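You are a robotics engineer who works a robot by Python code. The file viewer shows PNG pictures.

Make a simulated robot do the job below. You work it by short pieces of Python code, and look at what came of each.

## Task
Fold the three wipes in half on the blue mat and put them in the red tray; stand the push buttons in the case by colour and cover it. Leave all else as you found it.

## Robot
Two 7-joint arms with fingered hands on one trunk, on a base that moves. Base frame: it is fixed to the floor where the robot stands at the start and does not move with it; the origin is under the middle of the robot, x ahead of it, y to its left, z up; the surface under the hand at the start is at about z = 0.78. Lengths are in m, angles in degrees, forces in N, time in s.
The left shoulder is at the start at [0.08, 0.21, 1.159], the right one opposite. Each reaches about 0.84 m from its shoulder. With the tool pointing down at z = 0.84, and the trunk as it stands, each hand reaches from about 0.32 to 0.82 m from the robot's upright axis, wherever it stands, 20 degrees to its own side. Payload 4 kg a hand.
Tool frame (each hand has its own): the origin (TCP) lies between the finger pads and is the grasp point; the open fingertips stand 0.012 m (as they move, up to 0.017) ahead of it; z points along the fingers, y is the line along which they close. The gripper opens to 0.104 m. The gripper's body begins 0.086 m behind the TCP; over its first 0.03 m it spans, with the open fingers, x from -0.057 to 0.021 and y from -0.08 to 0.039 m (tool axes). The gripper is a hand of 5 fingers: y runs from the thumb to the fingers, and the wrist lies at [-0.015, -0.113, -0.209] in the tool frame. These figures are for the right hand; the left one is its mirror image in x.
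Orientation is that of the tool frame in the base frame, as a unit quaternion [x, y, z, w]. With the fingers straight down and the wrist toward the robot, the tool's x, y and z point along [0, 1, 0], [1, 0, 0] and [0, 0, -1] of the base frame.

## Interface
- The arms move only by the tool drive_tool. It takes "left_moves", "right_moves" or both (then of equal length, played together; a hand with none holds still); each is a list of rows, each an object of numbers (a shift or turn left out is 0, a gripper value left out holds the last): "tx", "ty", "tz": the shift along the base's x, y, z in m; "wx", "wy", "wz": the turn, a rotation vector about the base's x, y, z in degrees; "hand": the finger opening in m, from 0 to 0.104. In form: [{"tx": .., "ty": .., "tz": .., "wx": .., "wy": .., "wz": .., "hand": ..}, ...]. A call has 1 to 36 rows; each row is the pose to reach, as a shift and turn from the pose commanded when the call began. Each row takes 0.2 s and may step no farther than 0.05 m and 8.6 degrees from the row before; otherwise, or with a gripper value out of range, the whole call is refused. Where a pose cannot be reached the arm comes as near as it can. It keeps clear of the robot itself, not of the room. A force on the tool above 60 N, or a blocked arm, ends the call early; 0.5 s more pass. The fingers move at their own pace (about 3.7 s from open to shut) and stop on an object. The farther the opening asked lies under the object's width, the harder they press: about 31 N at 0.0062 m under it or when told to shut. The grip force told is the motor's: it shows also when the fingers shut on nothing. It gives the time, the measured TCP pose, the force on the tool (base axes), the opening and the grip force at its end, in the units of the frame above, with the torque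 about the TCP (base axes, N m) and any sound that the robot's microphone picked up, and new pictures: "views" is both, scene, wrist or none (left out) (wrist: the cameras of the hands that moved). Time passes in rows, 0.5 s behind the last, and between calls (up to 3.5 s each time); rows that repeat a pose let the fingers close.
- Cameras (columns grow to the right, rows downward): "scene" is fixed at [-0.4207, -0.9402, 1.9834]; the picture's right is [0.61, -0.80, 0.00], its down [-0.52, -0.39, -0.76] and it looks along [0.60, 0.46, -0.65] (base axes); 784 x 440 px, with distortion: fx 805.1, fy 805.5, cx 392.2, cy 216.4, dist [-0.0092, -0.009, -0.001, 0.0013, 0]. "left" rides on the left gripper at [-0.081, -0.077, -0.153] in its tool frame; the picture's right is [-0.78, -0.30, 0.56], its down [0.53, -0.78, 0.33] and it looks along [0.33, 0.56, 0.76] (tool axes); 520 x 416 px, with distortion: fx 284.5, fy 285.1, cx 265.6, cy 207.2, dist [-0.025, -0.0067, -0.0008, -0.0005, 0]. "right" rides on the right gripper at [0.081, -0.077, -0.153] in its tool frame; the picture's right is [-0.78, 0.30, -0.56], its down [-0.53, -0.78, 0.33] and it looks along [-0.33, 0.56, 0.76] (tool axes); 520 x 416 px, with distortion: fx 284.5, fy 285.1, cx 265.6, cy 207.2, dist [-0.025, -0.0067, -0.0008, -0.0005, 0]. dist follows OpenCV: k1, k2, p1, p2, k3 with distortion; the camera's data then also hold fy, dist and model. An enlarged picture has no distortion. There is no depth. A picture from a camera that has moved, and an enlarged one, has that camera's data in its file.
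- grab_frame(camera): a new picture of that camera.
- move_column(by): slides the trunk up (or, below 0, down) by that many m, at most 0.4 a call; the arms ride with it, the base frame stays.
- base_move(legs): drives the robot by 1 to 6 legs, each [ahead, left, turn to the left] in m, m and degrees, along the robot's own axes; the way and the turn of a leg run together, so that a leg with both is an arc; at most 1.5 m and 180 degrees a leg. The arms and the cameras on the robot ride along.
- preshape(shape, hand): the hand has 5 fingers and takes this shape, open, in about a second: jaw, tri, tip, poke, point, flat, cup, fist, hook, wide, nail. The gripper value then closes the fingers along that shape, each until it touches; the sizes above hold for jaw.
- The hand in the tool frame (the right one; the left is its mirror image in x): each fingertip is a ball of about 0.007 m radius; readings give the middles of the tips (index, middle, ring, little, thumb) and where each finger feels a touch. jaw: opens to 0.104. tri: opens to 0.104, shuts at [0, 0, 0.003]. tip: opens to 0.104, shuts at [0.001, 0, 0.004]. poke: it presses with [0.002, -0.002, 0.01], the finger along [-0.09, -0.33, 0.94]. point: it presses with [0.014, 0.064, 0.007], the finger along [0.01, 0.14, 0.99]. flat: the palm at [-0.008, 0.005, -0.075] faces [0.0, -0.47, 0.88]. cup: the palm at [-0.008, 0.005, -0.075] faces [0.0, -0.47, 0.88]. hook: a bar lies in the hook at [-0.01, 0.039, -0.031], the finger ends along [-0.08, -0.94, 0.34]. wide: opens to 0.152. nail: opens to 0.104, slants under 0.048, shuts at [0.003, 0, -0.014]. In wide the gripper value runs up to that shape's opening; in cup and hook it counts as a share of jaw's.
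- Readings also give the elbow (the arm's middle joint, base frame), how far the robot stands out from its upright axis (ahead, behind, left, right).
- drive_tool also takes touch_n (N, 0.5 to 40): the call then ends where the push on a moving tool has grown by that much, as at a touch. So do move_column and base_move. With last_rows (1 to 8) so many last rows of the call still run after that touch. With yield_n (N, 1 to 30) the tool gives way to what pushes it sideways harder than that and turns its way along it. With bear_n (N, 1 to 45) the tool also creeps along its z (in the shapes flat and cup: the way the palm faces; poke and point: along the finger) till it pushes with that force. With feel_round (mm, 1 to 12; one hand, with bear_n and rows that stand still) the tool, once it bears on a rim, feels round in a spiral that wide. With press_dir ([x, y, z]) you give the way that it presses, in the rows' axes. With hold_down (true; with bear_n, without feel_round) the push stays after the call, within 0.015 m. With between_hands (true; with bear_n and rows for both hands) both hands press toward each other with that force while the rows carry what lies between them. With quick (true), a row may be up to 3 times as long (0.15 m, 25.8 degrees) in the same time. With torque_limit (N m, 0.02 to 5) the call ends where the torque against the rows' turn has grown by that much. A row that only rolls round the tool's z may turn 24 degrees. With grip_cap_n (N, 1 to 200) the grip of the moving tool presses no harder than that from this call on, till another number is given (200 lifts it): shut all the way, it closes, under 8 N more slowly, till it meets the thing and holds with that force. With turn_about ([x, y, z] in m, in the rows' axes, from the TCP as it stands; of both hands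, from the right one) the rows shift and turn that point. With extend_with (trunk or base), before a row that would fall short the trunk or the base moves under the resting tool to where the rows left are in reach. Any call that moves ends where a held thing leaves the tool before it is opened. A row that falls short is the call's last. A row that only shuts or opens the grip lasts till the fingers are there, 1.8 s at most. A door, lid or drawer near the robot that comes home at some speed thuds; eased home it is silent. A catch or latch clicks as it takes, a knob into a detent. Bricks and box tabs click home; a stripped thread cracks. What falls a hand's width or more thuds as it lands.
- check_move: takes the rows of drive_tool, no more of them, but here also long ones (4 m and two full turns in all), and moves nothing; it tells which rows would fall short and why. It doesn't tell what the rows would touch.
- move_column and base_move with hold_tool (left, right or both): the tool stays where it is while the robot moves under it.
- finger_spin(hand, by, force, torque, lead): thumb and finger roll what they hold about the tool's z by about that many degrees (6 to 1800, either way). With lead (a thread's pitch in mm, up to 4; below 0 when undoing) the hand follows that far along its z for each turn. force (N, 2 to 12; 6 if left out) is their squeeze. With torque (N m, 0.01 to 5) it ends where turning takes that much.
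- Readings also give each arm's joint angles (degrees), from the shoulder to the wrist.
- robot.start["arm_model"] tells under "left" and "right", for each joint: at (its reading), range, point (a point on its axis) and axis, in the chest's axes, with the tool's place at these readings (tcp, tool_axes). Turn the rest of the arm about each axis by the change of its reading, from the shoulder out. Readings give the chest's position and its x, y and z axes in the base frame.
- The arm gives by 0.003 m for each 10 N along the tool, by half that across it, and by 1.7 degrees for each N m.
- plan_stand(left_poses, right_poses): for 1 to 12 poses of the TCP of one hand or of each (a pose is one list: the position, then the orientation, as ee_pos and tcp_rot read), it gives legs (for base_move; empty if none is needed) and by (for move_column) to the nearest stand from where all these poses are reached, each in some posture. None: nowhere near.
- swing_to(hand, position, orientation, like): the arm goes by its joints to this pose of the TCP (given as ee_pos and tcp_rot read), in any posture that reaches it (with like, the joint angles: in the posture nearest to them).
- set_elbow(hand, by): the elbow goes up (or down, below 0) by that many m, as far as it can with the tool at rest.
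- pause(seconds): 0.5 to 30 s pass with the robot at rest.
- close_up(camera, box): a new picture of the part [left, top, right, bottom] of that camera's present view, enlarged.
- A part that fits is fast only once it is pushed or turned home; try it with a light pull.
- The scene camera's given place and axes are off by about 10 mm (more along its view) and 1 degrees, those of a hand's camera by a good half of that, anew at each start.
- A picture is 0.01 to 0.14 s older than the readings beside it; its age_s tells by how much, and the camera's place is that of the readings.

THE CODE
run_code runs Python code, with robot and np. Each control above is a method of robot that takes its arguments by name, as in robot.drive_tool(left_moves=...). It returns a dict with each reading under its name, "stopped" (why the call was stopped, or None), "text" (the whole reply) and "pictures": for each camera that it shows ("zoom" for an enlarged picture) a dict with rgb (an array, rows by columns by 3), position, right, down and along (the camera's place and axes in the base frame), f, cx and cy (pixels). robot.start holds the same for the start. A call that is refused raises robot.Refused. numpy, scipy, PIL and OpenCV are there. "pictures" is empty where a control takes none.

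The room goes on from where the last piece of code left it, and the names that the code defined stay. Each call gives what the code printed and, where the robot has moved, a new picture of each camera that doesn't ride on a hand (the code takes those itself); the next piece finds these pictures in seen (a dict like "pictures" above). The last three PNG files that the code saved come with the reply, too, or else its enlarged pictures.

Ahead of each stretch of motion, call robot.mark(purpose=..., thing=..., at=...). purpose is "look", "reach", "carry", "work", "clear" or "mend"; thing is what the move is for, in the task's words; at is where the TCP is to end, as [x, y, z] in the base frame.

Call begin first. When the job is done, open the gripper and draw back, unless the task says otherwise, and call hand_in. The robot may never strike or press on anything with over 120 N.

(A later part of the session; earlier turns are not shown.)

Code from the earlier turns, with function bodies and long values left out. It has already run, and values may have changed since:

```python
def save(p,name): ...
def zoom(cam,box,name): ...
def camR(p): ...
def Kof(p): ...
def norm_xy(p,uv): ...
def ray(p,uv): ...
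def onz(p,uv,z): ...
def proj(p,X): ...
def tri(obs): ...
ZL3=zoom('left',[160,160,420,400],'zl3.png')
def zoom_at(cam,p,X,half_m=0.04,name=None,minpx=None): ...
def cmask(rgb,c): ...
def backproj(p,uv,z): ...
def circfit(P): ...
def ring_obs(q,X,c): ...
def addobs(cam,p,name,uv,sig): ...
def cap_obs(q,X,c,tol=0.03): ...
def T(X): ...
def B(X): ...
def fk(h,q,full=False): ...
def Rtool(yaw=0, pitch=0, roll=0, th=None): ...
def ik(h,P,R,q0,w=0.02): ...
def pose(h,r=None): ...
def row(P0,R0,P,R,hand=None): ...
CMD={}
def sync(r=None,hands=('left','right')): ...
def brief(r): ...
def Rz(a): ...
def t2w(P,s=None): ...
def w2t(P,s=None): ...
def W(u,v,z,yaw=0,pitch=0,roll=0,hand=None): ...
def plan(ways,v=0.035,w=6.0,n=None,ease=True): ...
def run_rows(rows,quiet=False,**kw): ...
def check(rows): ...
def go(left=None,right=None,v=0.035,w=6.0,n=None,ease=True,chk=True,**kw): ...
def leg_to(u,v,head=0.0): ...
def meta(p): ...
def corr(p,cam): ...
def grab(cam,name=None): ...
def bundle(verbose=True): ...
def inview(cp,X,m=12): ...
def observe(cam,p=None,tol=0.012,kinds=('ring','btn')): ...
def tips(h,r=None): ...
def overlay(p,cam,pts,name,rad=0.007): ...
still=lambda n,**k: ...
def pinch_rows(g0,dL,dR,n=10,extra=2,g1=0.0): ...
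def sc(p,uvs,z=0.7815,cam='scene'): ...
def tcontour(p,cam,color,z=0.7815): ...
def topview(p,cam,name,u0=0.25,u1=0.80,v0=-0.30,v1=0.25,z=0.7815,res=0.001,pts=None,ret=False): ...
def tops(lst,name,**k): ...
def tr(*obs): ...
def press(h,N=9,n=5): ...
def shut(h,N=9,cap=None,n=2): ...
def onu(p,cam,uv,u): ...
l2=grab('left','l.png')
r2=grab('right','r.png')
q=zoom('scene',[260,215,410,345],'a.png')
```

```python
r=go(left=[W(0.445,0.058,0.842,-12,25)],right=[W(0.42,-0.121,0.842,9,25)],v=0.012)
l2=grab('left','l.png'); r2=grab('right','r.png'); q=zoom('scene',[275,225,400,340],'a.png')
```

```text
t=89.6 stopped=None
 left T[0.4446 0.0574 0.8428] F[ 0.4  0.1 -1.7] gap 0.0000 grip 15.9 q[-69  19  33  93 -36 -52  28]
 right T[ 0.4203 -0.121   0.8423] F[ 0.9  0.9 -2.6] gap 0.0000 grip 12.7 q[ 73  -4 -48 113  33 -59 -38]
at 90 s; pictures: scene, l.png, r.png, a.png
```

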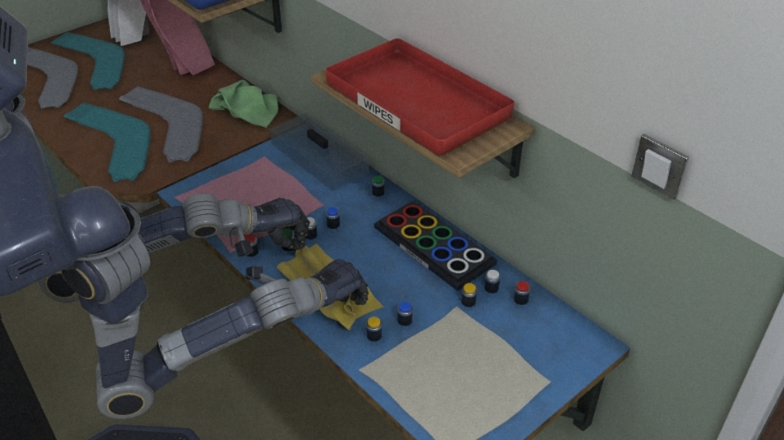

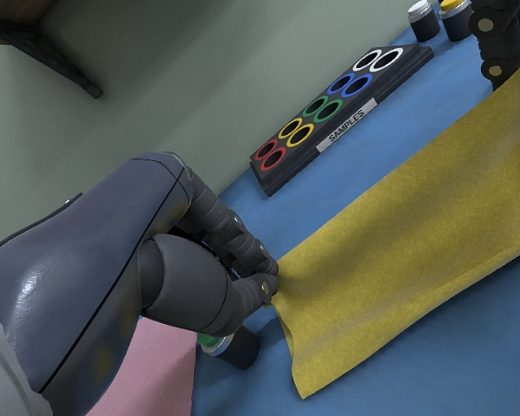

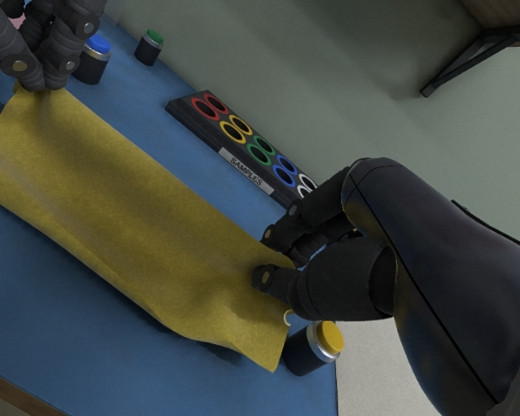

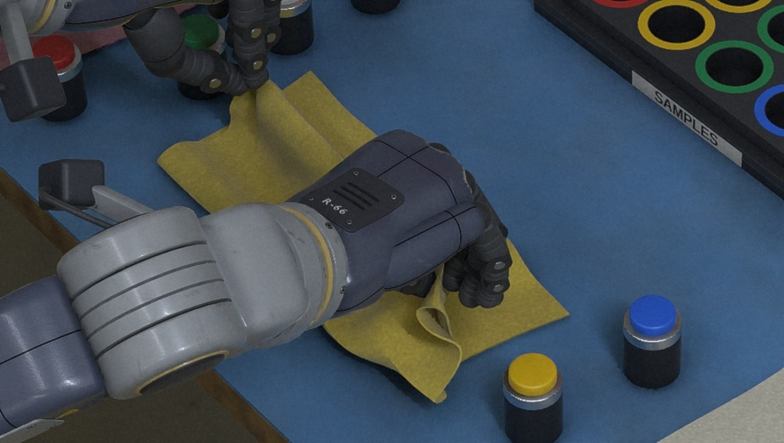

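```python
r=go(left=[W(0.475,0.052,0.822,-14,18),W(0.488,0.050,0.800,-15,15),W(0.486,0.050,0.7935,-15,15)],
     right=[W(0.462,-0.124,0.822,10,18),W(0.478,-0.126,0.800,10,15),W(0.476,-0.126,0.7945,10,15)],v=0.014)
a=zoom('scene',[290,235,400,335],'a.png')
r=go(left=[W(0.467,0.050,0.7985,-15,15,hand=0.04)],right=[W(0.449,-0.126,0.7990,10,15,hand=0.04)],n=8,ease=False)
l2=grab('left','l.png'); r2=grab('right','r.png'); q=zoom('scene',[275,225,400,340],'b.png')
```

```text
t=91.9 stopped=None
 left T[0.4859 0.0504 0.7964] F[1.6 0.6 5.7] gap 0.0000 grip 15.8 q[-61  30  36  78 -28 -50  13]
 right T[ 0.4763 -0.1258  0.7975] F[ 0.6 -0.8  2.9] gap 0.0000 grip 13.0 q[ 62  18 -55  96  29 -55 -17]
t=94.0 stopped=None
 left T[0.4677 0.0495 0.8015] F[ 3.3 -0.1  5.3] gap 0.0428 grip 0.1 q[-63  27  35  82 -28 -53  15]
 right T[ 0.4491 -0.1261  0.8018] F[ 0.9 -0.6  2.9] gap 0.0436 grip 0.1 q[ 67  11 -55 102  28 -59 -22]
at 94 s; pictures: scene, l.png, r.png, b.png
```

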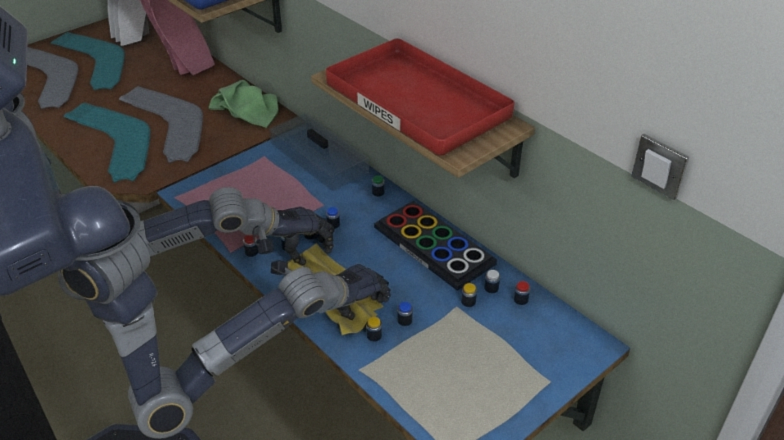

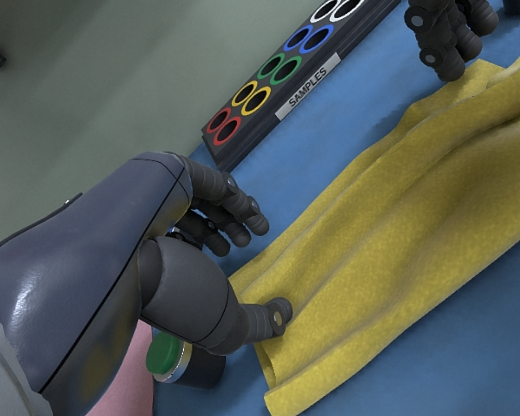

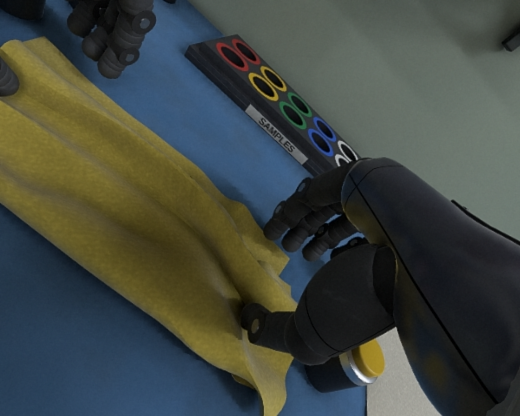

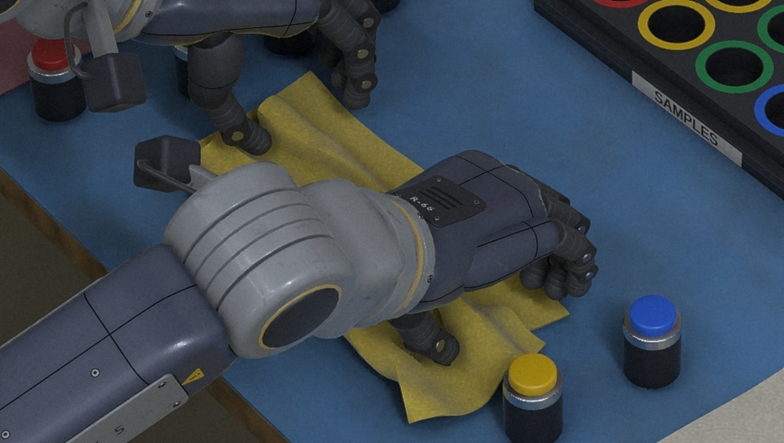

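```python
a=zoom('left',[200,150,440,416],'a.png'); b=zoom('right',[0,10,190,170],'b.png')
tops([(l2,'left'),(r2,'right')],'t.png',u0=0.33,u1=0.56,v0=-0.21,v1=0.14,z=0.786,res=0.0006,pts=[T(x) for x in np.vstack([tips('left'),tips('right')])])
```

```text
at 94 s; pictures: a.png, b.png, t.png
```

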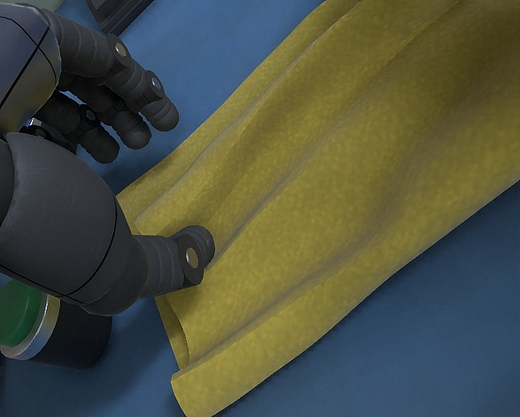

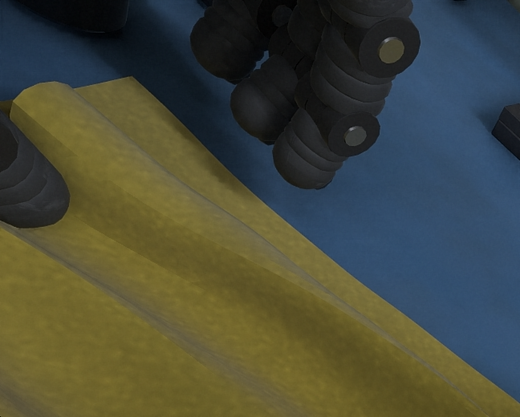

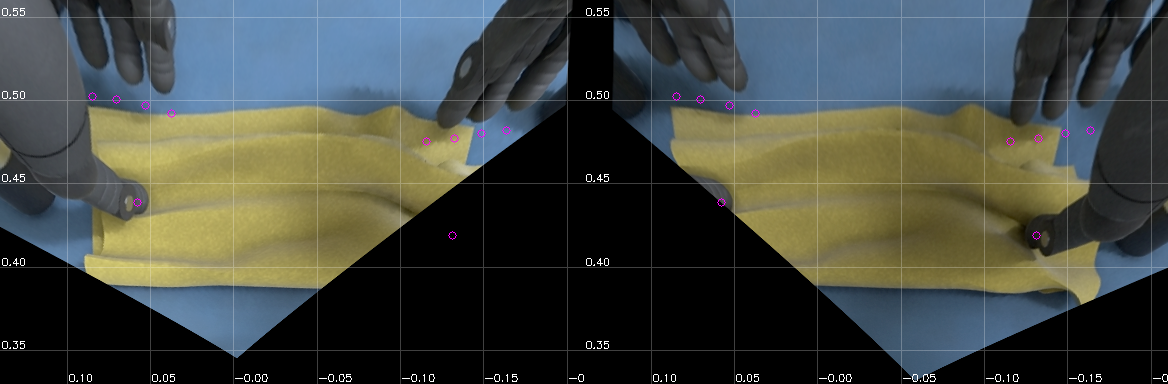

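```python
robot.mark(purpose='work',thing='yellow wipe: smooth the upper layer',at=[float(x) for x in W(0.445,0.05,0.80)[0]])
r=go(left=[W(0.444,0.050,0.7995,-15,15)],right=[W(0.436,-0.126,0.7995,10,15)],n=5,ease=False)
a=zoom('right',[0,10,190,170],'a.png')
r=go(left=[W(0.446,0.050,0.822,-15,15),W(0.47,0.05,0.83,-15,15)],right=[W(0.438,-0.126,0.822,10,15),W(0.462,-0.124,0.83,10,15)],v=0.02)
l2=grab('left','l.png'); r2=grab('right','r.png')
tops([(l2,'left'),(r2,'right')],'t.png',u0=0.33,u1=0.56,v0=-0.21,v1=0.14,z=0.786,res=0.0006,pts=[T(x) for x in np.vstack([tips('left'),tips('right')])])
```

```text
t=95.4 stopped=None
 left T[0.4437 0.0501 0.8011] F[1.3 0.2 1.5] gap 0.0403 grip 0.1 q[-67  24  35  86 -29 -55  19]
 right T[ 0.4363 -0.1257  0.8018] F[ 1.9 -1.1  3.4] gap 0.0414 grip 0.0 q[ 70   8 -54 104  28 -61 -25]
t=96.8 stopped=None
 left T[0.4698 0.05   0.8306] F[ 0.2  1.4 -0.2] gap 0.0392 grip 0.2 q[-62  30  34  85 -28 -58  13]
 right T[ 0.4622 -0.124   0.8302] F[-1.9 -1.1 -1.3] gap 0.0403 grip 0.1 q[ 62  18 -53 103  28 -62 -14]
at 97 s; pictures: scene, l.png, r.png, t.png
```

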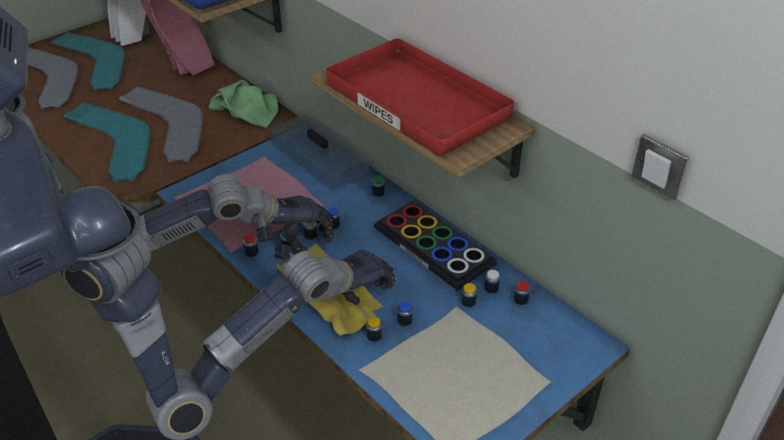

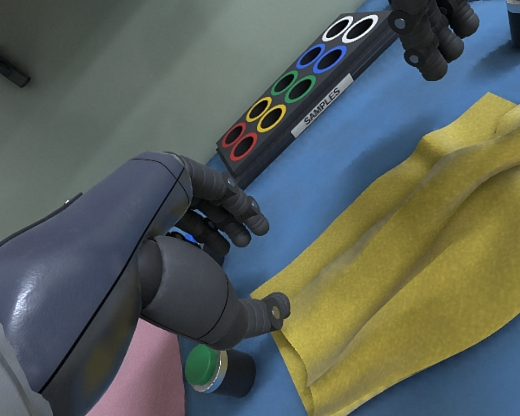

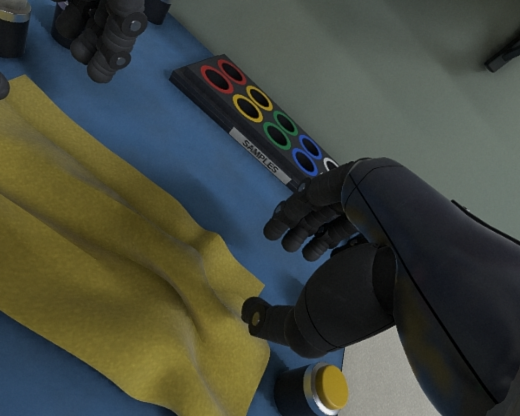

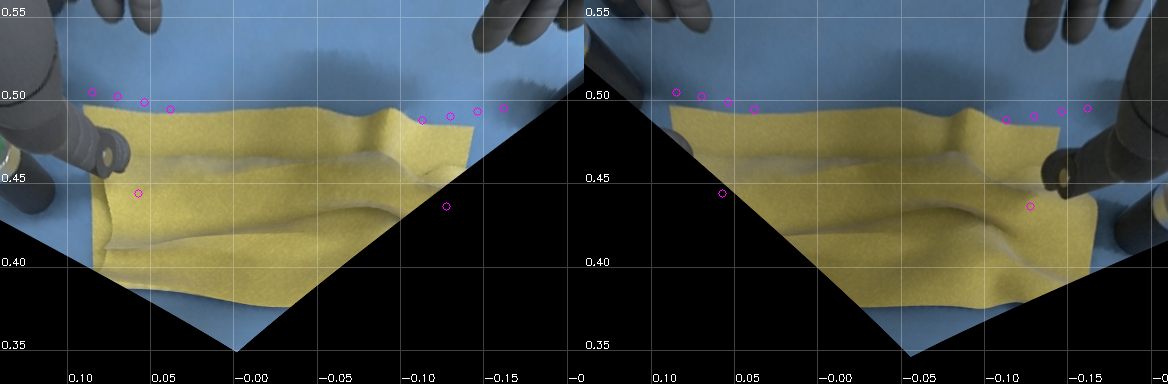

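```python
a=zoom('left',[240,220,420,416],'a.png'); b=zoom('right',[130,200,350,416],'b.png'); c=zoom('scene',[310,270,400,345],'c.png')
```

```text
at 97 s; pictures: a.png, b.png, c.png
```

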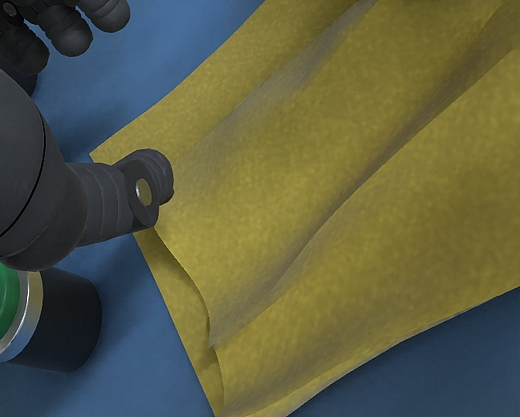

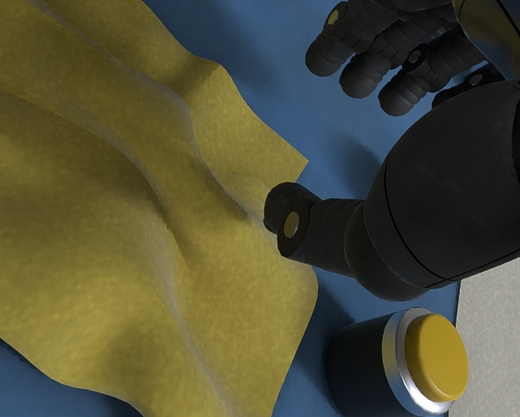

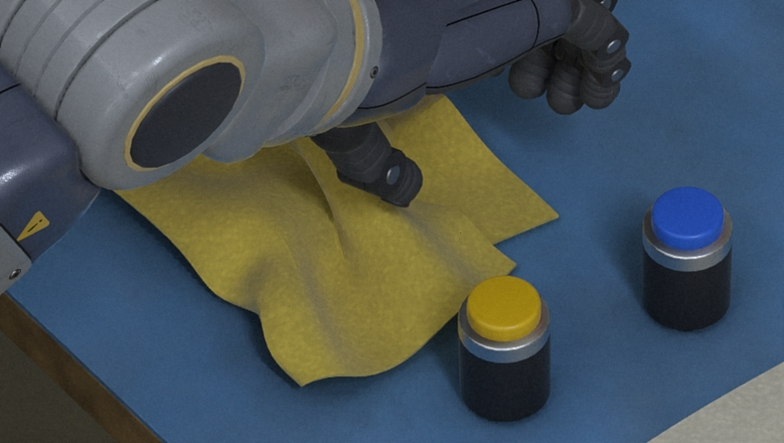

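```python
print(sc(c,[(516,266),(559,216)],0.783))
r=go(left=[W(0.482,0.050,0.812,-15,15),W(0.484,0.050,0.7985,-15,15)],right=[W(0.473,-0.128,0.812,10,15),W(0.475,-0.128,0.7990,10,15)],v=0.012)
r=go(left=[W(0.508,0.051,0.7985,-15,15)],right=[W(0.500,-0.125,0.7990,10,15)],n=5)
robot.mark(purpose='clear',thing='yellow wipe',at=[float(x) for x in W(0.46,0.08,0.90)[0]])
r=go(left=[W(0.508,0.051,0.825,-15,15),W(0.47,0.075,0.90,-14,12)],right=[W(0.50,-0.125,0.825,10,15),W(0.465,-0.11,0.90,12,12)],v=0.025)
l2=grab('left','l.png'); r2=grab('right','r.png')
tops([(l2,'left'),(r2,'right')],'t.png',u0=0.33,u1=0.56,v0=-0.21,v1=0.14,z=0.784,res=0.0006)
```

```text
[[ 0.4603 -0.157   0.783 ]
 [ 0.4863 -0.1492  0.783 ]]
t=98.2 stopped=None
 left T[0.4832 0.05   0.8007] F[-0.1 -0.5  2.2] gap 0.0392 grip 0.1 q[-60  29  34  79 -28 -52  14]
 right T[ 0.4742 -0.1279  0.8014] F[ 0.3 -0.9  2.7] gap 0.0403 grip 0.0 q[ 63  18 -55  97  29 -56 -16]
t=99.7 stopped=None
 left T[0.5074 0.0512 0.8   ] F[-1.3  0.6  4.5] gap 0.0410 grip 0.1 q[-58  33  36  74 -27 -49  10]
 right T[ 0.4991 -0.1255  0.8012] F[-1.8 -1.1  1.8] gap 0.0403 grip 0.0 q[ 58  24 -54  92  29 -54 -12]
t=101.7 stopped=None
 left T[0.4699 0.0746 0.9003] F[2.3 0.  0.6] gap 0.0392 grip 0.0 q[-59  37  34  92 -26 -73   4]
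 right T[ 0.4652 -0.1103  0.8998] F[-0.3 -1.  -3.1] gap 0.0382 grip 0.1 q[ 56  32 -52 107  32 -75  -2]
at 102 s; pictures: scene, l.png, r.png, t.png
```

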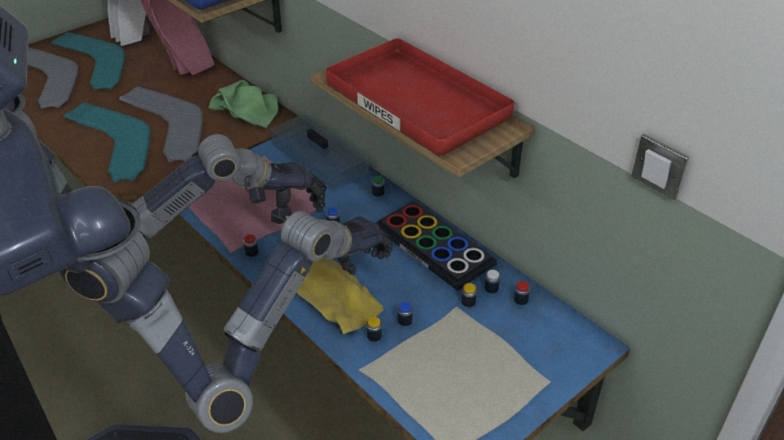

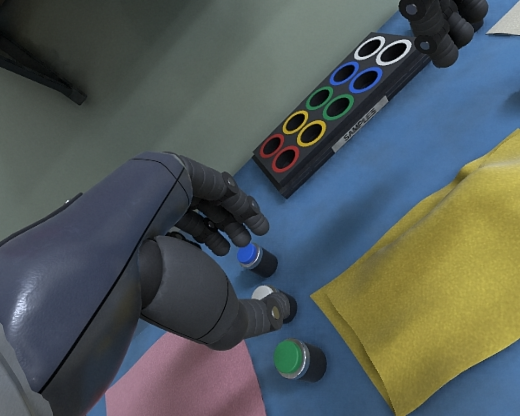

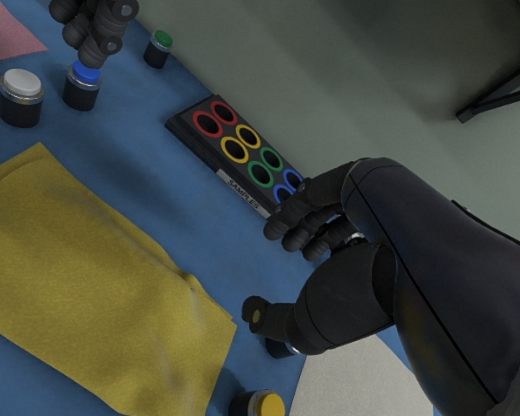

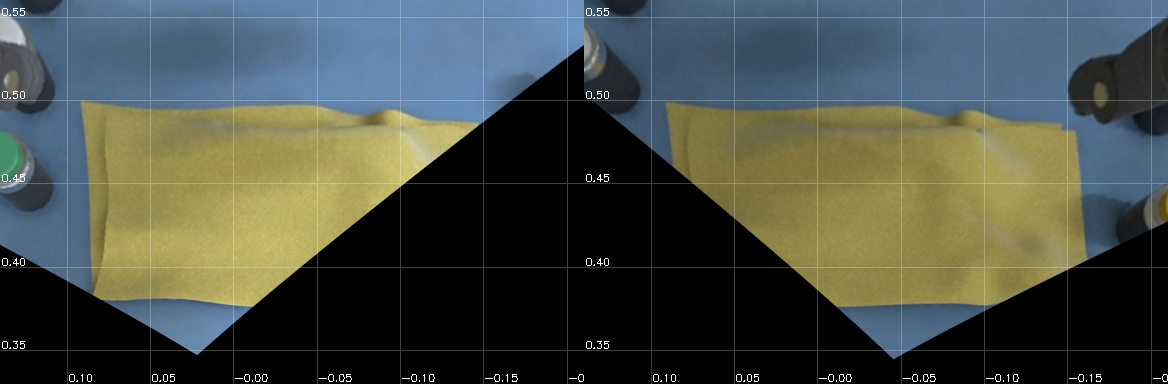

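```python
q=zoom('scene',[150,140,330,280],'a.png')
tops([(q,'scene')],'t.png',u0=0.28,u1=0.66,v0=0.10,v1=0.52,z=0.7805,res=0.0006)
ed=[T(onz(corr(ZL3,'left'),uv,0.7803)) for uv in [(56,414),(290,386),(519,358)]]; print(ed)
for pit in (45,55,60):
  for yaw in (15,25):
    ways={'left':[W(0.36,0.30,0.92,-yaw,30),W(0.335,0.41,0.765,-yaw,pit),W(0.29,0.41,0.76,-yaw,pit),W(0.317,0.41,0.78,-yaw,pit),W(0.42,0.41,0.87,-15,25),W(0.533,0.41,0.80,-15,0)],
          'right':[W(0.36,0.10,0.92,yaw,30),W(0.335,0.24,0.765,yaw,pit),W(0.29,0.24,0.76,yaw,pit),W(0.317,0.24,0.78,yaw,pit),W(0.42,0.24,0.87,15,25),W(0.533,0.24,0.80,15,0)]}
    rows={h:[row(*CMD[h],P,R) for P,R,_ in ways[h]] for h in ways}
    print(pit,yaw,check(rows))
```

```text
[array([0.3258, 0.4866, 0.7803]), array([0.3253, 0.2112, 0.7803]), array([0.3254, 0.0436, 0.7803])]
45 15 True
45 25 True
55 15 True
55 25 True
60 15 True
60 25 True
at 102 s; pictures: scene, a.png, t.png
```

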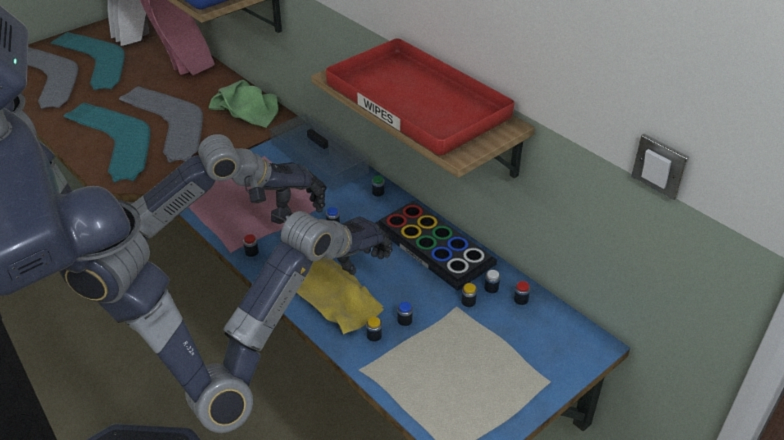

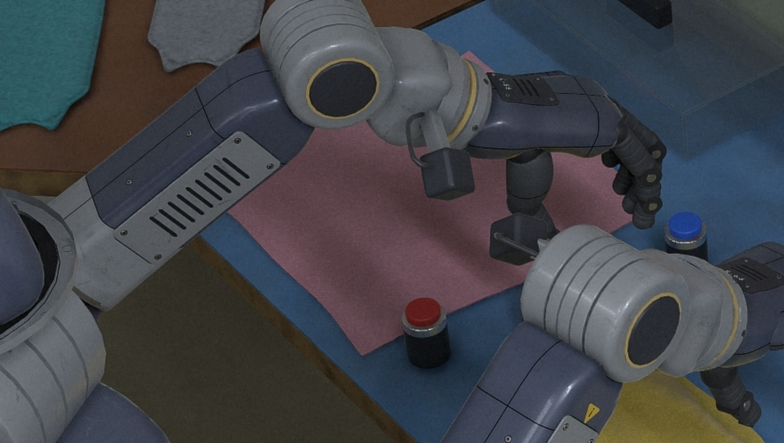

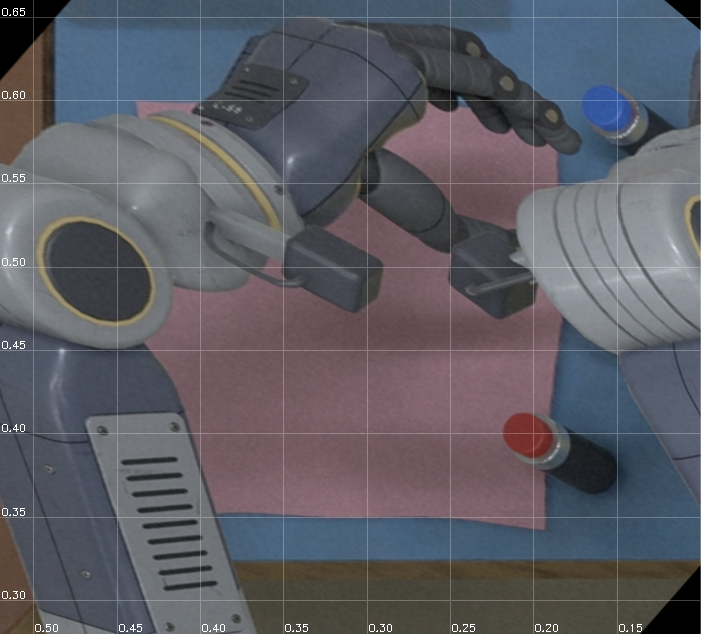

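```python
robot.mark(purpose='reach',thing='pink wipe',at=[float(x) for x in W(0.336,0.41,0.765)[0]])
r=go(left=[W(0.42,0.25,0.905,-14,22,hand=0.055),W(0.35,0.40,0.85,-15,37,hand=0.065),W(0.336,0.41,0.785,-15,40,hand=0.065)],
     right=[W(0.415,0.07,0.905,14,22,hand=0.055),W(0.346,0.225,0.85,15,37,hand=0.065),W(0.333,0.236,0.785,15,40,hand=0.065)],v=0.04)
print(r['left_elbow'],r['right_elbow'])
for h in('left','right'): print(h,np.array([T(x) for x in tips(h)]))
l2=grab('left','l.png'); r2=grab('right','r.png')
```

```text
t=105.3 stopped=None
 left T[0.3355 0.41   0.7848] F[ 0.   0.  -0.9] gap 0.0652 grip 0.1 q[-27 -36  40 105 110 -28 -94]
 right T[0.3336 0.2363 0.786 ] F[ 0.9 -1.1 -0.8] gap 0.0662 grip 0.0 q[ 16 -12 -68  92 -83 -39  76]
[-0.081, 0.442, 0.923] [-0.076, -0.06, 0.865]
left [[0.3657 0.3956 0.8065]
 [0.3704 0.4125 0.8076]
 [0.3724 0.4295 0.8104]
 [0.3702 0.4441 0.8214]
 [0.3081 0.418  0.7564]]
right [[0.3633 0.2501 0.8078]
 [0.3687 0.2353 0.8078]
 [0.3713 0.2167 0.8116]
 [0.3683 0.2013 0.8228]
 [0.3055 0.2285 0.7572]]
at 105 s; pictures: scene, l.png, r.png
```

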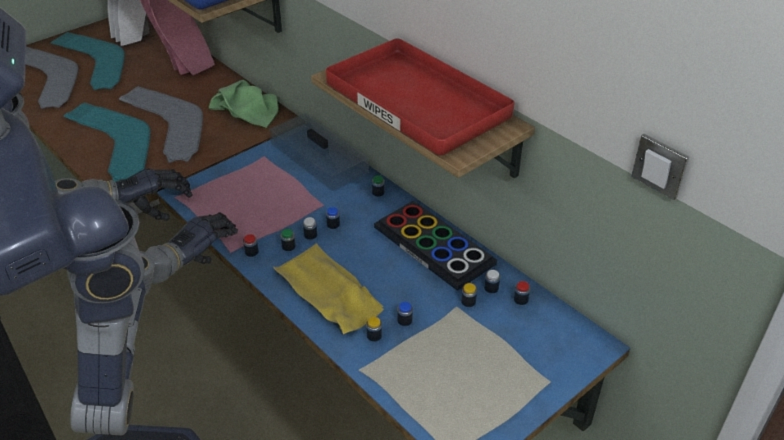

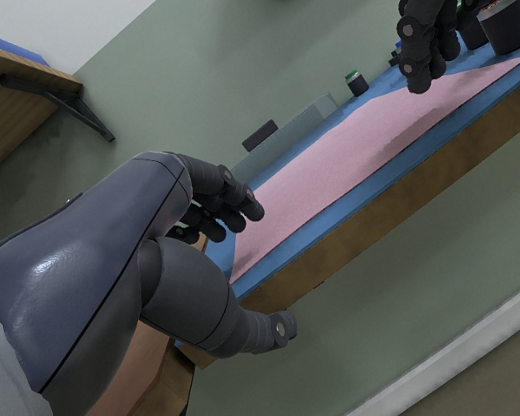

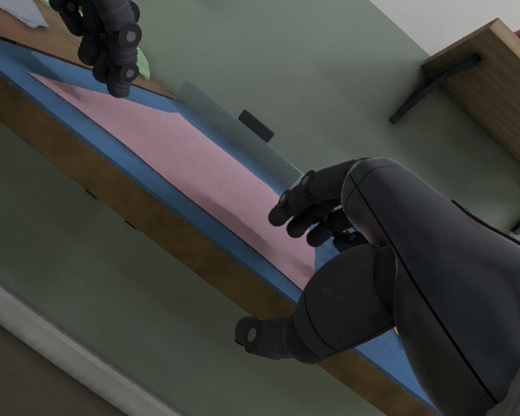

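```python
cvL=zoom('left',[220,60,380,200],'cvl.png'); cvR=zoom('right',[160,60,330,200],'cvr.png')
robot.mark(purpose='work',thing='pink wipe: slide the hem to the edge',at=[float(x) for x in W(0.289,0.41,0.765)[0]])
r=go(left=[W(0.336,0.41,0.7650,-15,40)],right=[W(0.335,0.236,0.7645,15,40)],n=4)
if min(r['left_force'][2],r['right_force'][2])>0.8:
    r=go(left=[W(0.290,0.41,0.7650,-15,40)],right=[W(0.291,0.236,0.7645,15,40)],n=7)
l2=grab('left','l.png'); r2=grab('right','r.png'); q=zoom('scene',[140,145,330,285],'a.png')
```

```text
t=106.5 stopped=None
 left T[0.3352 0.4102 0.7655] F[0.3 0.9 0.2] gap 0.0655 grip 0.2 q[-23 -33  38 101 112 -30 -99]
 right T[0.3349 0.2357 0.7664] F[ 1.2 -0.5  3. ] gap 0.0670 grip 0.0 q[ 15 -11 -67  89 -87 -39  83]
at 106 s; pictures: scene, l.png, r.png, a.png
```

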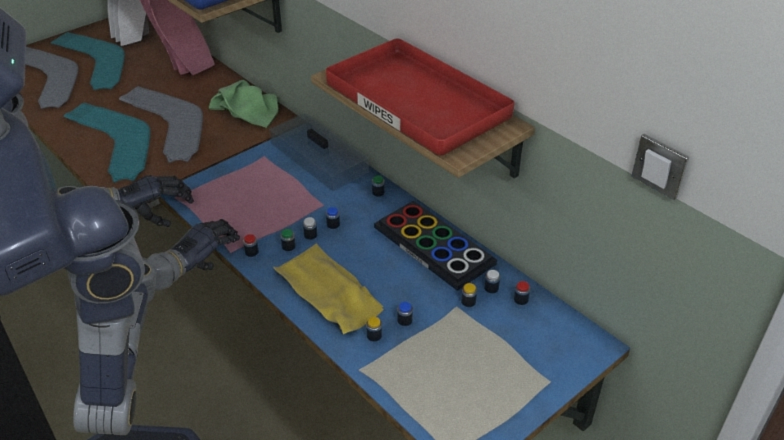

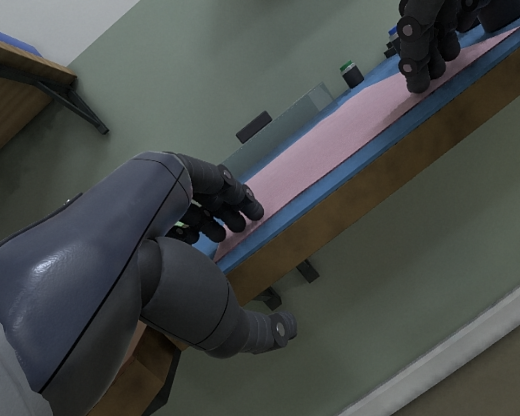

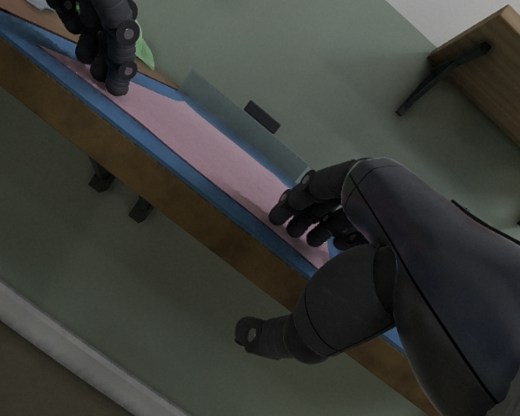

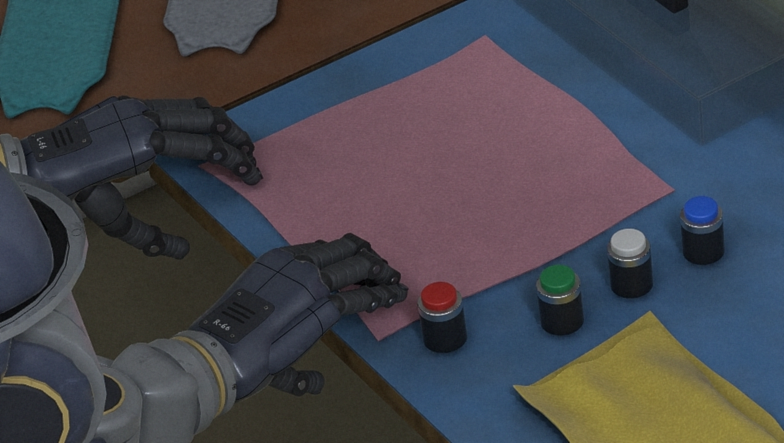

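```python
r=go(left=[W(0.335,0.41,0.7630,-15,40),W(0.290,0.41,0.7630,-15,40)],right=[W(0.334,0.236,0.7640,15,40),W(0.291,0.236,0.7640,15,40)],n=8)
for h in('left','right'): print(h,np.array([T(x) for x in tips(h)]))
l2=grab('left','l.png'); r2=grab('right','r.png'); q=zoom('scene',[140,145,330,285],'a.png')
```

```text
t=108.5 stopped=None
 left T[0.2904 0.4102 0.7637] F[2.9 0.6 1.5] gap 0.0659 grip 0.1 q[ -14  -40   33  103  119  -35 -107]
 right T[0.2915 0.236  0.7657] F[ 3.4 -1.8 -1.6] gap 0.0670 grip 0.1 q[  8 -19 -61  91 -97 -39  87]
left [[0.3203 0.3962 0.7857]
 [0.3252 0.4128 0.7875]
 [0.3272 0.4296 0.7895]
 [0.3249 0.4443 0.8004]
 [0.2632 0.4181 0.7351]]
right [[0.3213 0.2507 0.7872]
 [0.3266 0.235  0.7875]
 [0.3291 0.2163 0.7914]
 [0.3261 0.2009 0.8026]
 [0.2635 0.2283 0.7369]]
at 108 s; pictures: scene, l.png, r.png, a.png
```

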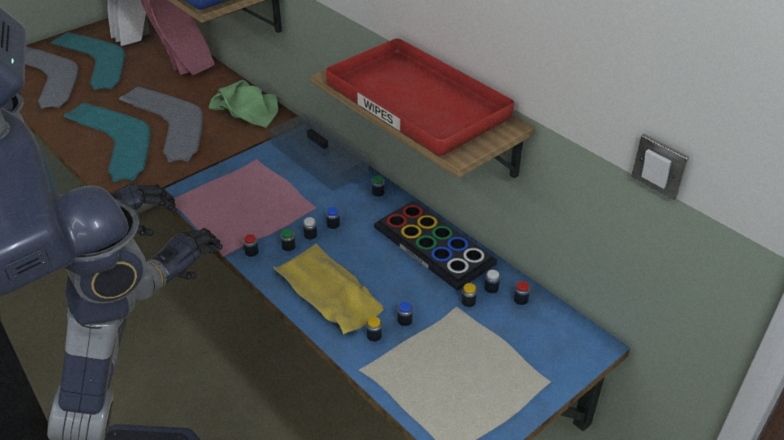

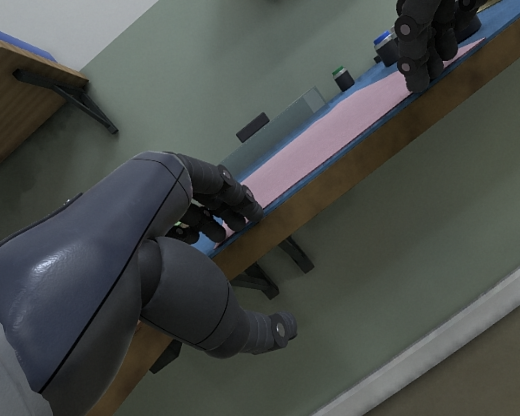

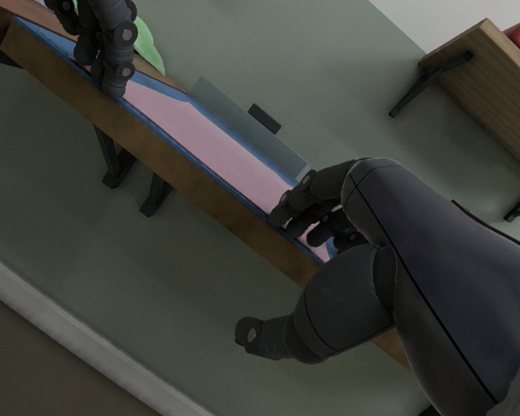

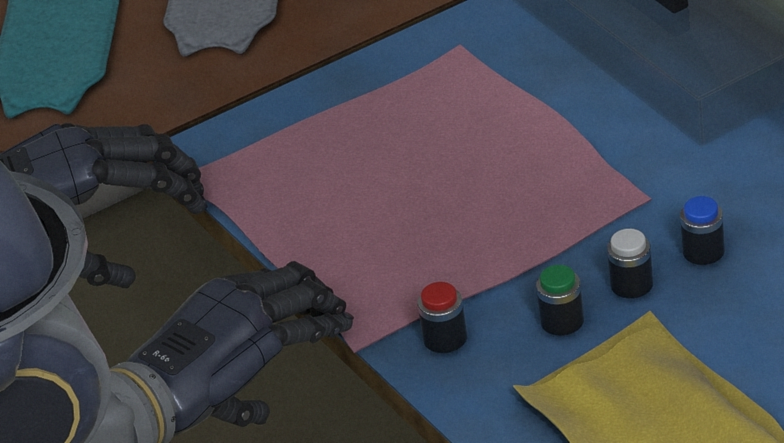

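```python
print(sc(q,[(460,44),(651,199),(355,352)]))
print([onu(r2,'right',uv,0.3255) for uv in [(100,135),(200,211),(100,92),(200,176)]])
print([onu(l2,'left',uv,0.3255) for uv in [(350,186),(450,108),(350,147),(450,72)]])
```

```text
[[0.5769 0.4396 0.7815]
 [0.5745 0.1886 0.7815]
 [0.3236 0.1922 0.7815]]
[array([0.3255, 0.3894, 0.7502]), array([0.3255, 0.2974, 0.7515]), array([0.3255, 0.4051, 0.776 ]), array([0.3255, 0.3128, 0.7731])]
[array([0.3255, 0.3287, 0.7553]), array([0.3255, 0.2362, 0.7556]), array([0.3255, 0.3125, 0.7792]), array([0.3255, 0.2236, 0.7772])]
at 108 s; pictures: none, as the robot has not moved
```

```python
r=go(left=[W(0.296,0.41,0.7705,-15,40),W(0.340,0.41,0.7700,-15,40),W(0.347,0.41,0.7640,-15,40)],right=[W(0.296,0.236,0.7705,15,40),W(0.340,0.236,0.7700,15,40),W(0.346,0.236,0.7648,15,40)],v=0.02)
r=go(left=[W(0.300,0.41,0.7640,-15,40)],right=[W(0.300,0.236,0.7648,15,40)],n=4)
l2=grab('left','l.png'); r2=grab('right','r.png'); q=zoom('scene',[140,145,330,285],'a.png')
```

```text
t=110.7 stopped=None
 left T[0.3463 0.4094 0.7649] F[-1.7 -0.2  1.6] gap 0.0655 grip 0.0 q[-27 -32  40 100 112 -29 -98]
 right T[0.3459 0.2363 0.7659] F[ 0.2 -2.4  2.9] gap 0.0670 grip 0.0 q[ 17  -8 -70  88 -84 -39  82]
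t=111.9 stopped=None
 left T[0.2995 0.4102 0.7649] F[0.6 0.7 1.6] gap 0.0670 grip 0.0 q[ -16  -38   34  103  118  -34 -106]
 right T[0.3009 0.2362 0.7659] F[ 2.8 -2.1  2.8] gap 0.0670 grip 0.0 q[ 11 -18 -63  90 -95 -38  86]
at 112 s; pictures: scene, l.png, r.png, a.png
```

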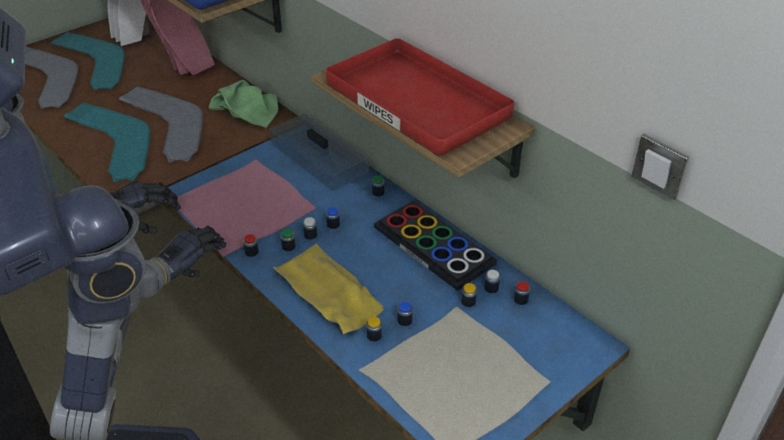

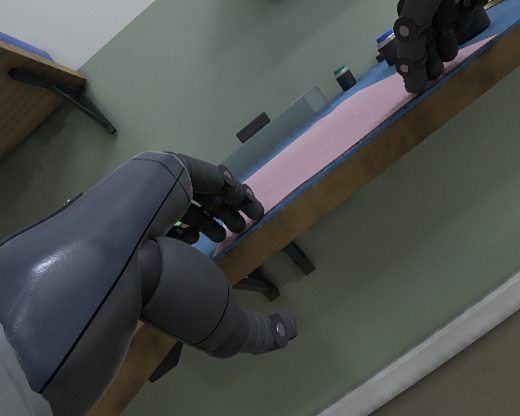

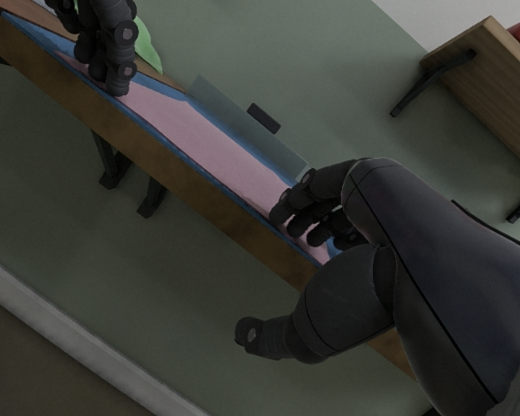

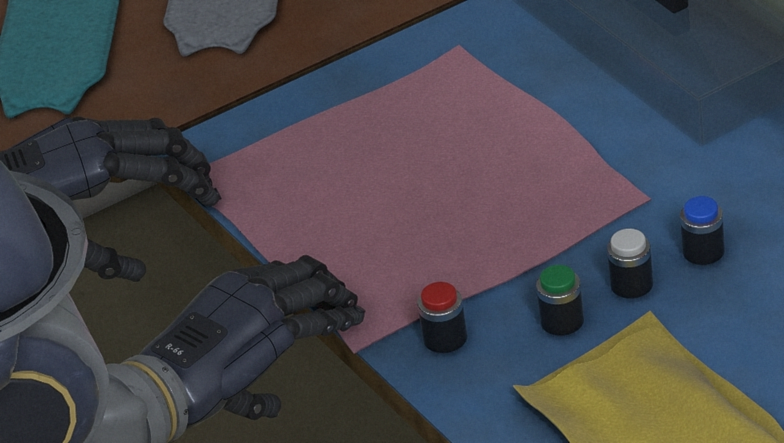

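```python
r=go(left=[W(0.303,0.41,0.7705,-15,40),W(0.328,0.41,0.7700,-15,40),W(0.334,0.41,0.7600,-15,40)],right=[W(0.303,0.236,0.7705,15,40),W(0.328,0.236,0.7700,15,40),W(0.333,0.236,0.7612,15,40)],v=0.016)
r=go(left=[W(0.306,0.41,0.7600,-15,40)],right=[W(0.305,0.236,0.7612,15,40)],n=7)
l2=grab('left','l.png'); r2=grab('right','r.png'); q=zoom('scene',[140,145,330,285],'a.png')
```

```text
t=113.3 stopped=None
 left T[0.332  0.4098 0.7641] F[-3.   2.5  4.3] gap 0.0662 grip 0.0 q[ -23  -34   38  100  114  -31 -101]
 right T[0.3316 0.2369 0.7651] F[-3.6 -1.7  4.9] gap 0.0673 grip 0.1 q[ 16 -12 -68  88 -89 -38  84]
t=115.2 stopped=None
 left T[0.3079 0.4096 0.7638] F[ 5.7 -0.5  4.8] gap 0.0677 grip 0.0 q[ -18  -37   35  102  118  -33 -106]
 right T[0.3079 0.2353 0.765 ] F[ 7.8 -2.   6.8] gap 0.0670 grip 0.0 q[ 12 -18 -63  90 -96 -38  87]
at 115 s; pictures: scene, l.png, r.png, a.png
```

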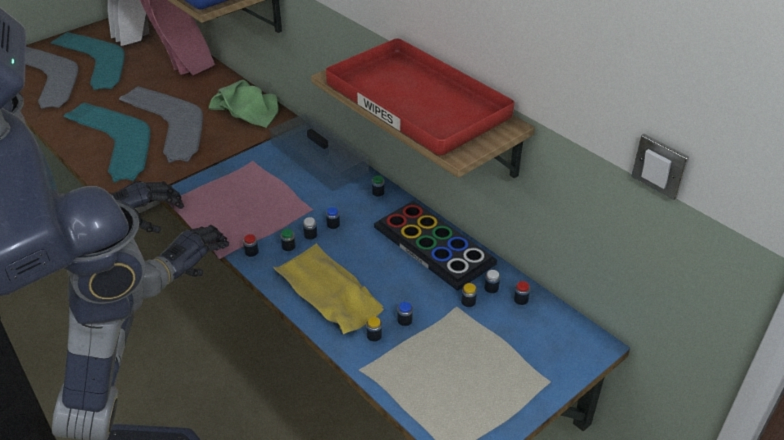

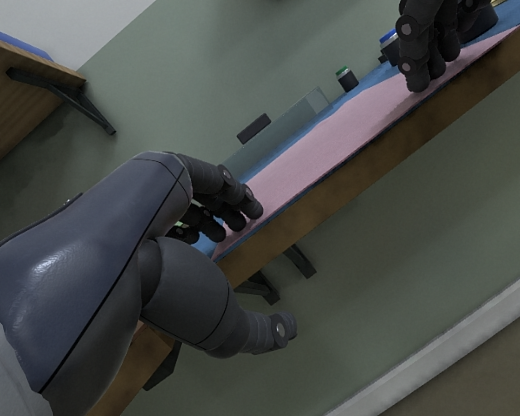

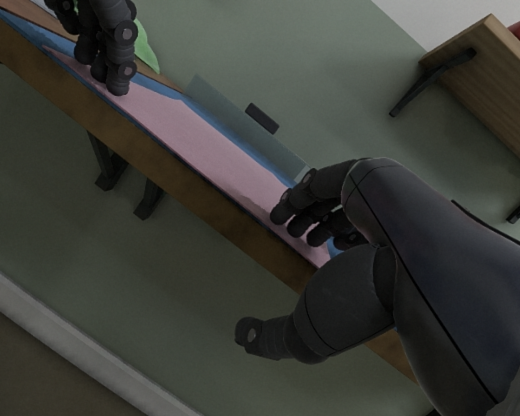

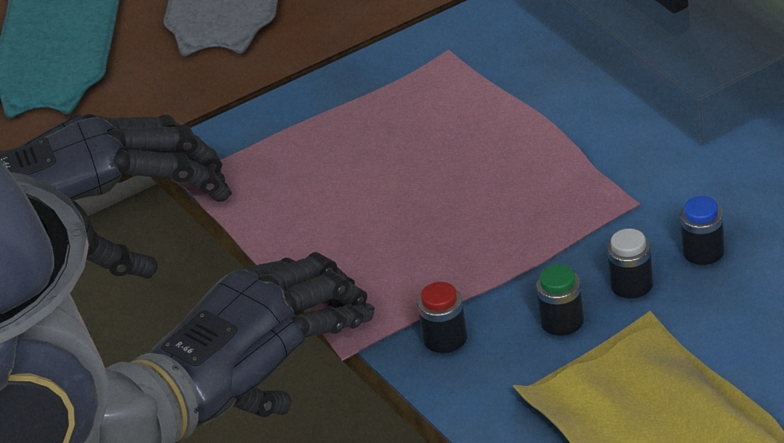

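```python
print(sc(q,[(449,50),(640,204),(343,360)]))
r=go(left=[W(0.309,0.41,0.7705,-15,40),W(0.336,0.41,0.7700,-15,40),W(0.342,0.41,0.7592,-15,40)],right=[W(0.309,0.236,0.7705,15,40),W(0.336,0.236,0.7700,15,40),W(0.341,0.236,0.7610,15,40)],v=0.016)
r=go(left=[W(0.291,0.41,0.7592,-15,40)],right=[W(0.291,0.236,0.7610,15,40)],n=13,ease=False)
l2=grab('left','l.png'); r2=grab('right','r.png'); q=zoom('scene',[140,145,330,285],'a.png')
```

```text
[[0.5659 0.4387 0.7815]
 [0.565  0.1893 0.7815]
 [0.3132 0.1908 0.7815]]
t=117.0 stopped=None
 left T[0.3399 0.4102 0.7635] F[-3.5  2.2  5.9] gap 0.0662 grip 0.1 q[ -25  -32   39   99  114  -30 -101]
 right T[0.3392 0.2371 0.7648] F[-4.7 -0.4  4.9] gap 0.0688 grip 0.0 q[ 18 -11 -69  87 -89 -37  85]
t=120.1 stopped=None
 left T[0.2927 0.4091 0.7643] F[3.8 0.  5.2] gap 0.0634 grip 0.1 q[ -15  -40   33  102  121  -35 -109]
 right T[0.2931 0.2357 0.7655] F[ 2.4 -1.1  6.8] gap 0.0655 grip 0.1 q[  8 -19 -61  90 -98 -39  89]
at 121 s; pictures: scene, l.png, r.png, a.png
```

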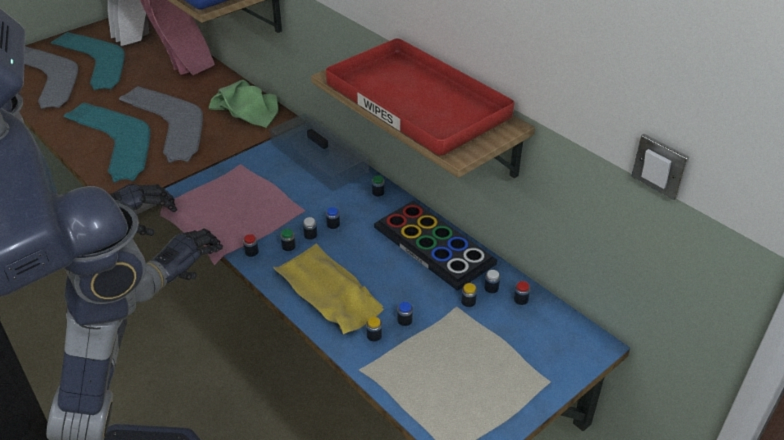

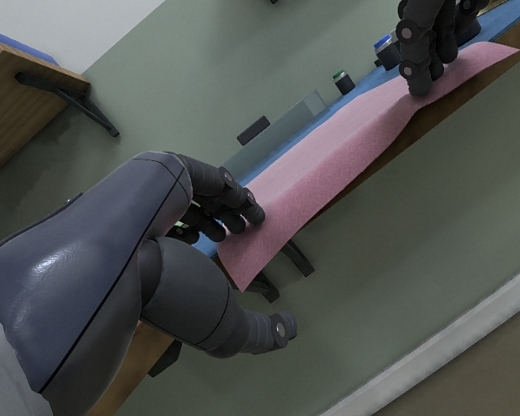

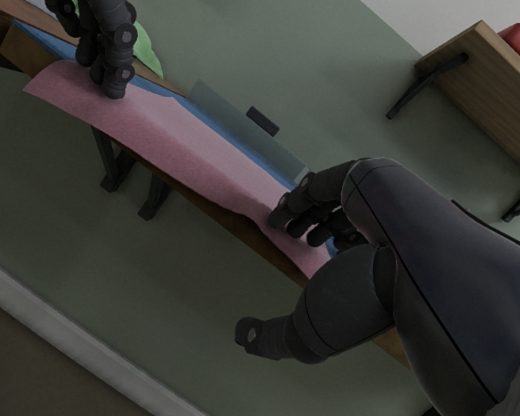

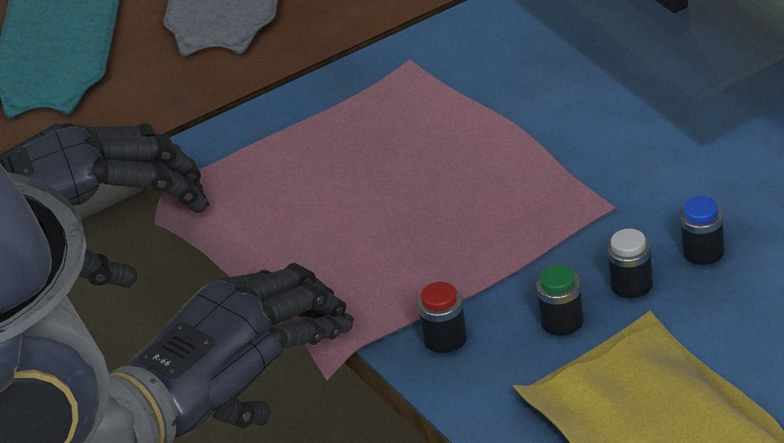

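```python
print('far',sc(q,[(409,60),(615,208)]))
print('NL',tr((l2,'left',(242,292)),(r2,'right',(23,90)),(q,'scene',(155,224))))
print('NR',tr((l2,'left',(519,49)),(q,'scene',(327,380))))
print('kink',tr((l2,'left',(414,113)),(r2,'right',(252,218))))
for h in('left','right'): print(h,np.array([T(x) for x in tips(h)]))
a=zoom('left',[190,160,370,360],'a.png'); b=zoom('right',[190,160,370,360],'b.png')
```

```text
far [[0.535  0.4484 0.7815]
 [0.5486 0.1977 0.7815]]
NL (array([0.3005, 0.435 , 0.7528]), [0.0006, 0.0009, 0.0009])
NR (array([0.3003, 0.1937, 0.7688]), [0.0001, 0.0001])
kink (array([0.317 , 0.2642, 0.7745]), [0.0007, 0.0007])
left [[0.3198 0.3955 0.7847]
 [0.326  0.4114 0.7875]
 [0.3292 0.4286 0.7904]
 [0.3269 0.4433 0.8012]
 [0.2657 0.4169 0.7355]]
right [[0.3219 0.2493 0.787 ]
 [0.3272 0.2331 0.788 ]
 [0.3304 0.2158 0.7914]
 [0.3273 0.2003 0.8024]
 [0.2654 0.2282 0.7363]]
at 121 s; pictures: a.png, b.png
```

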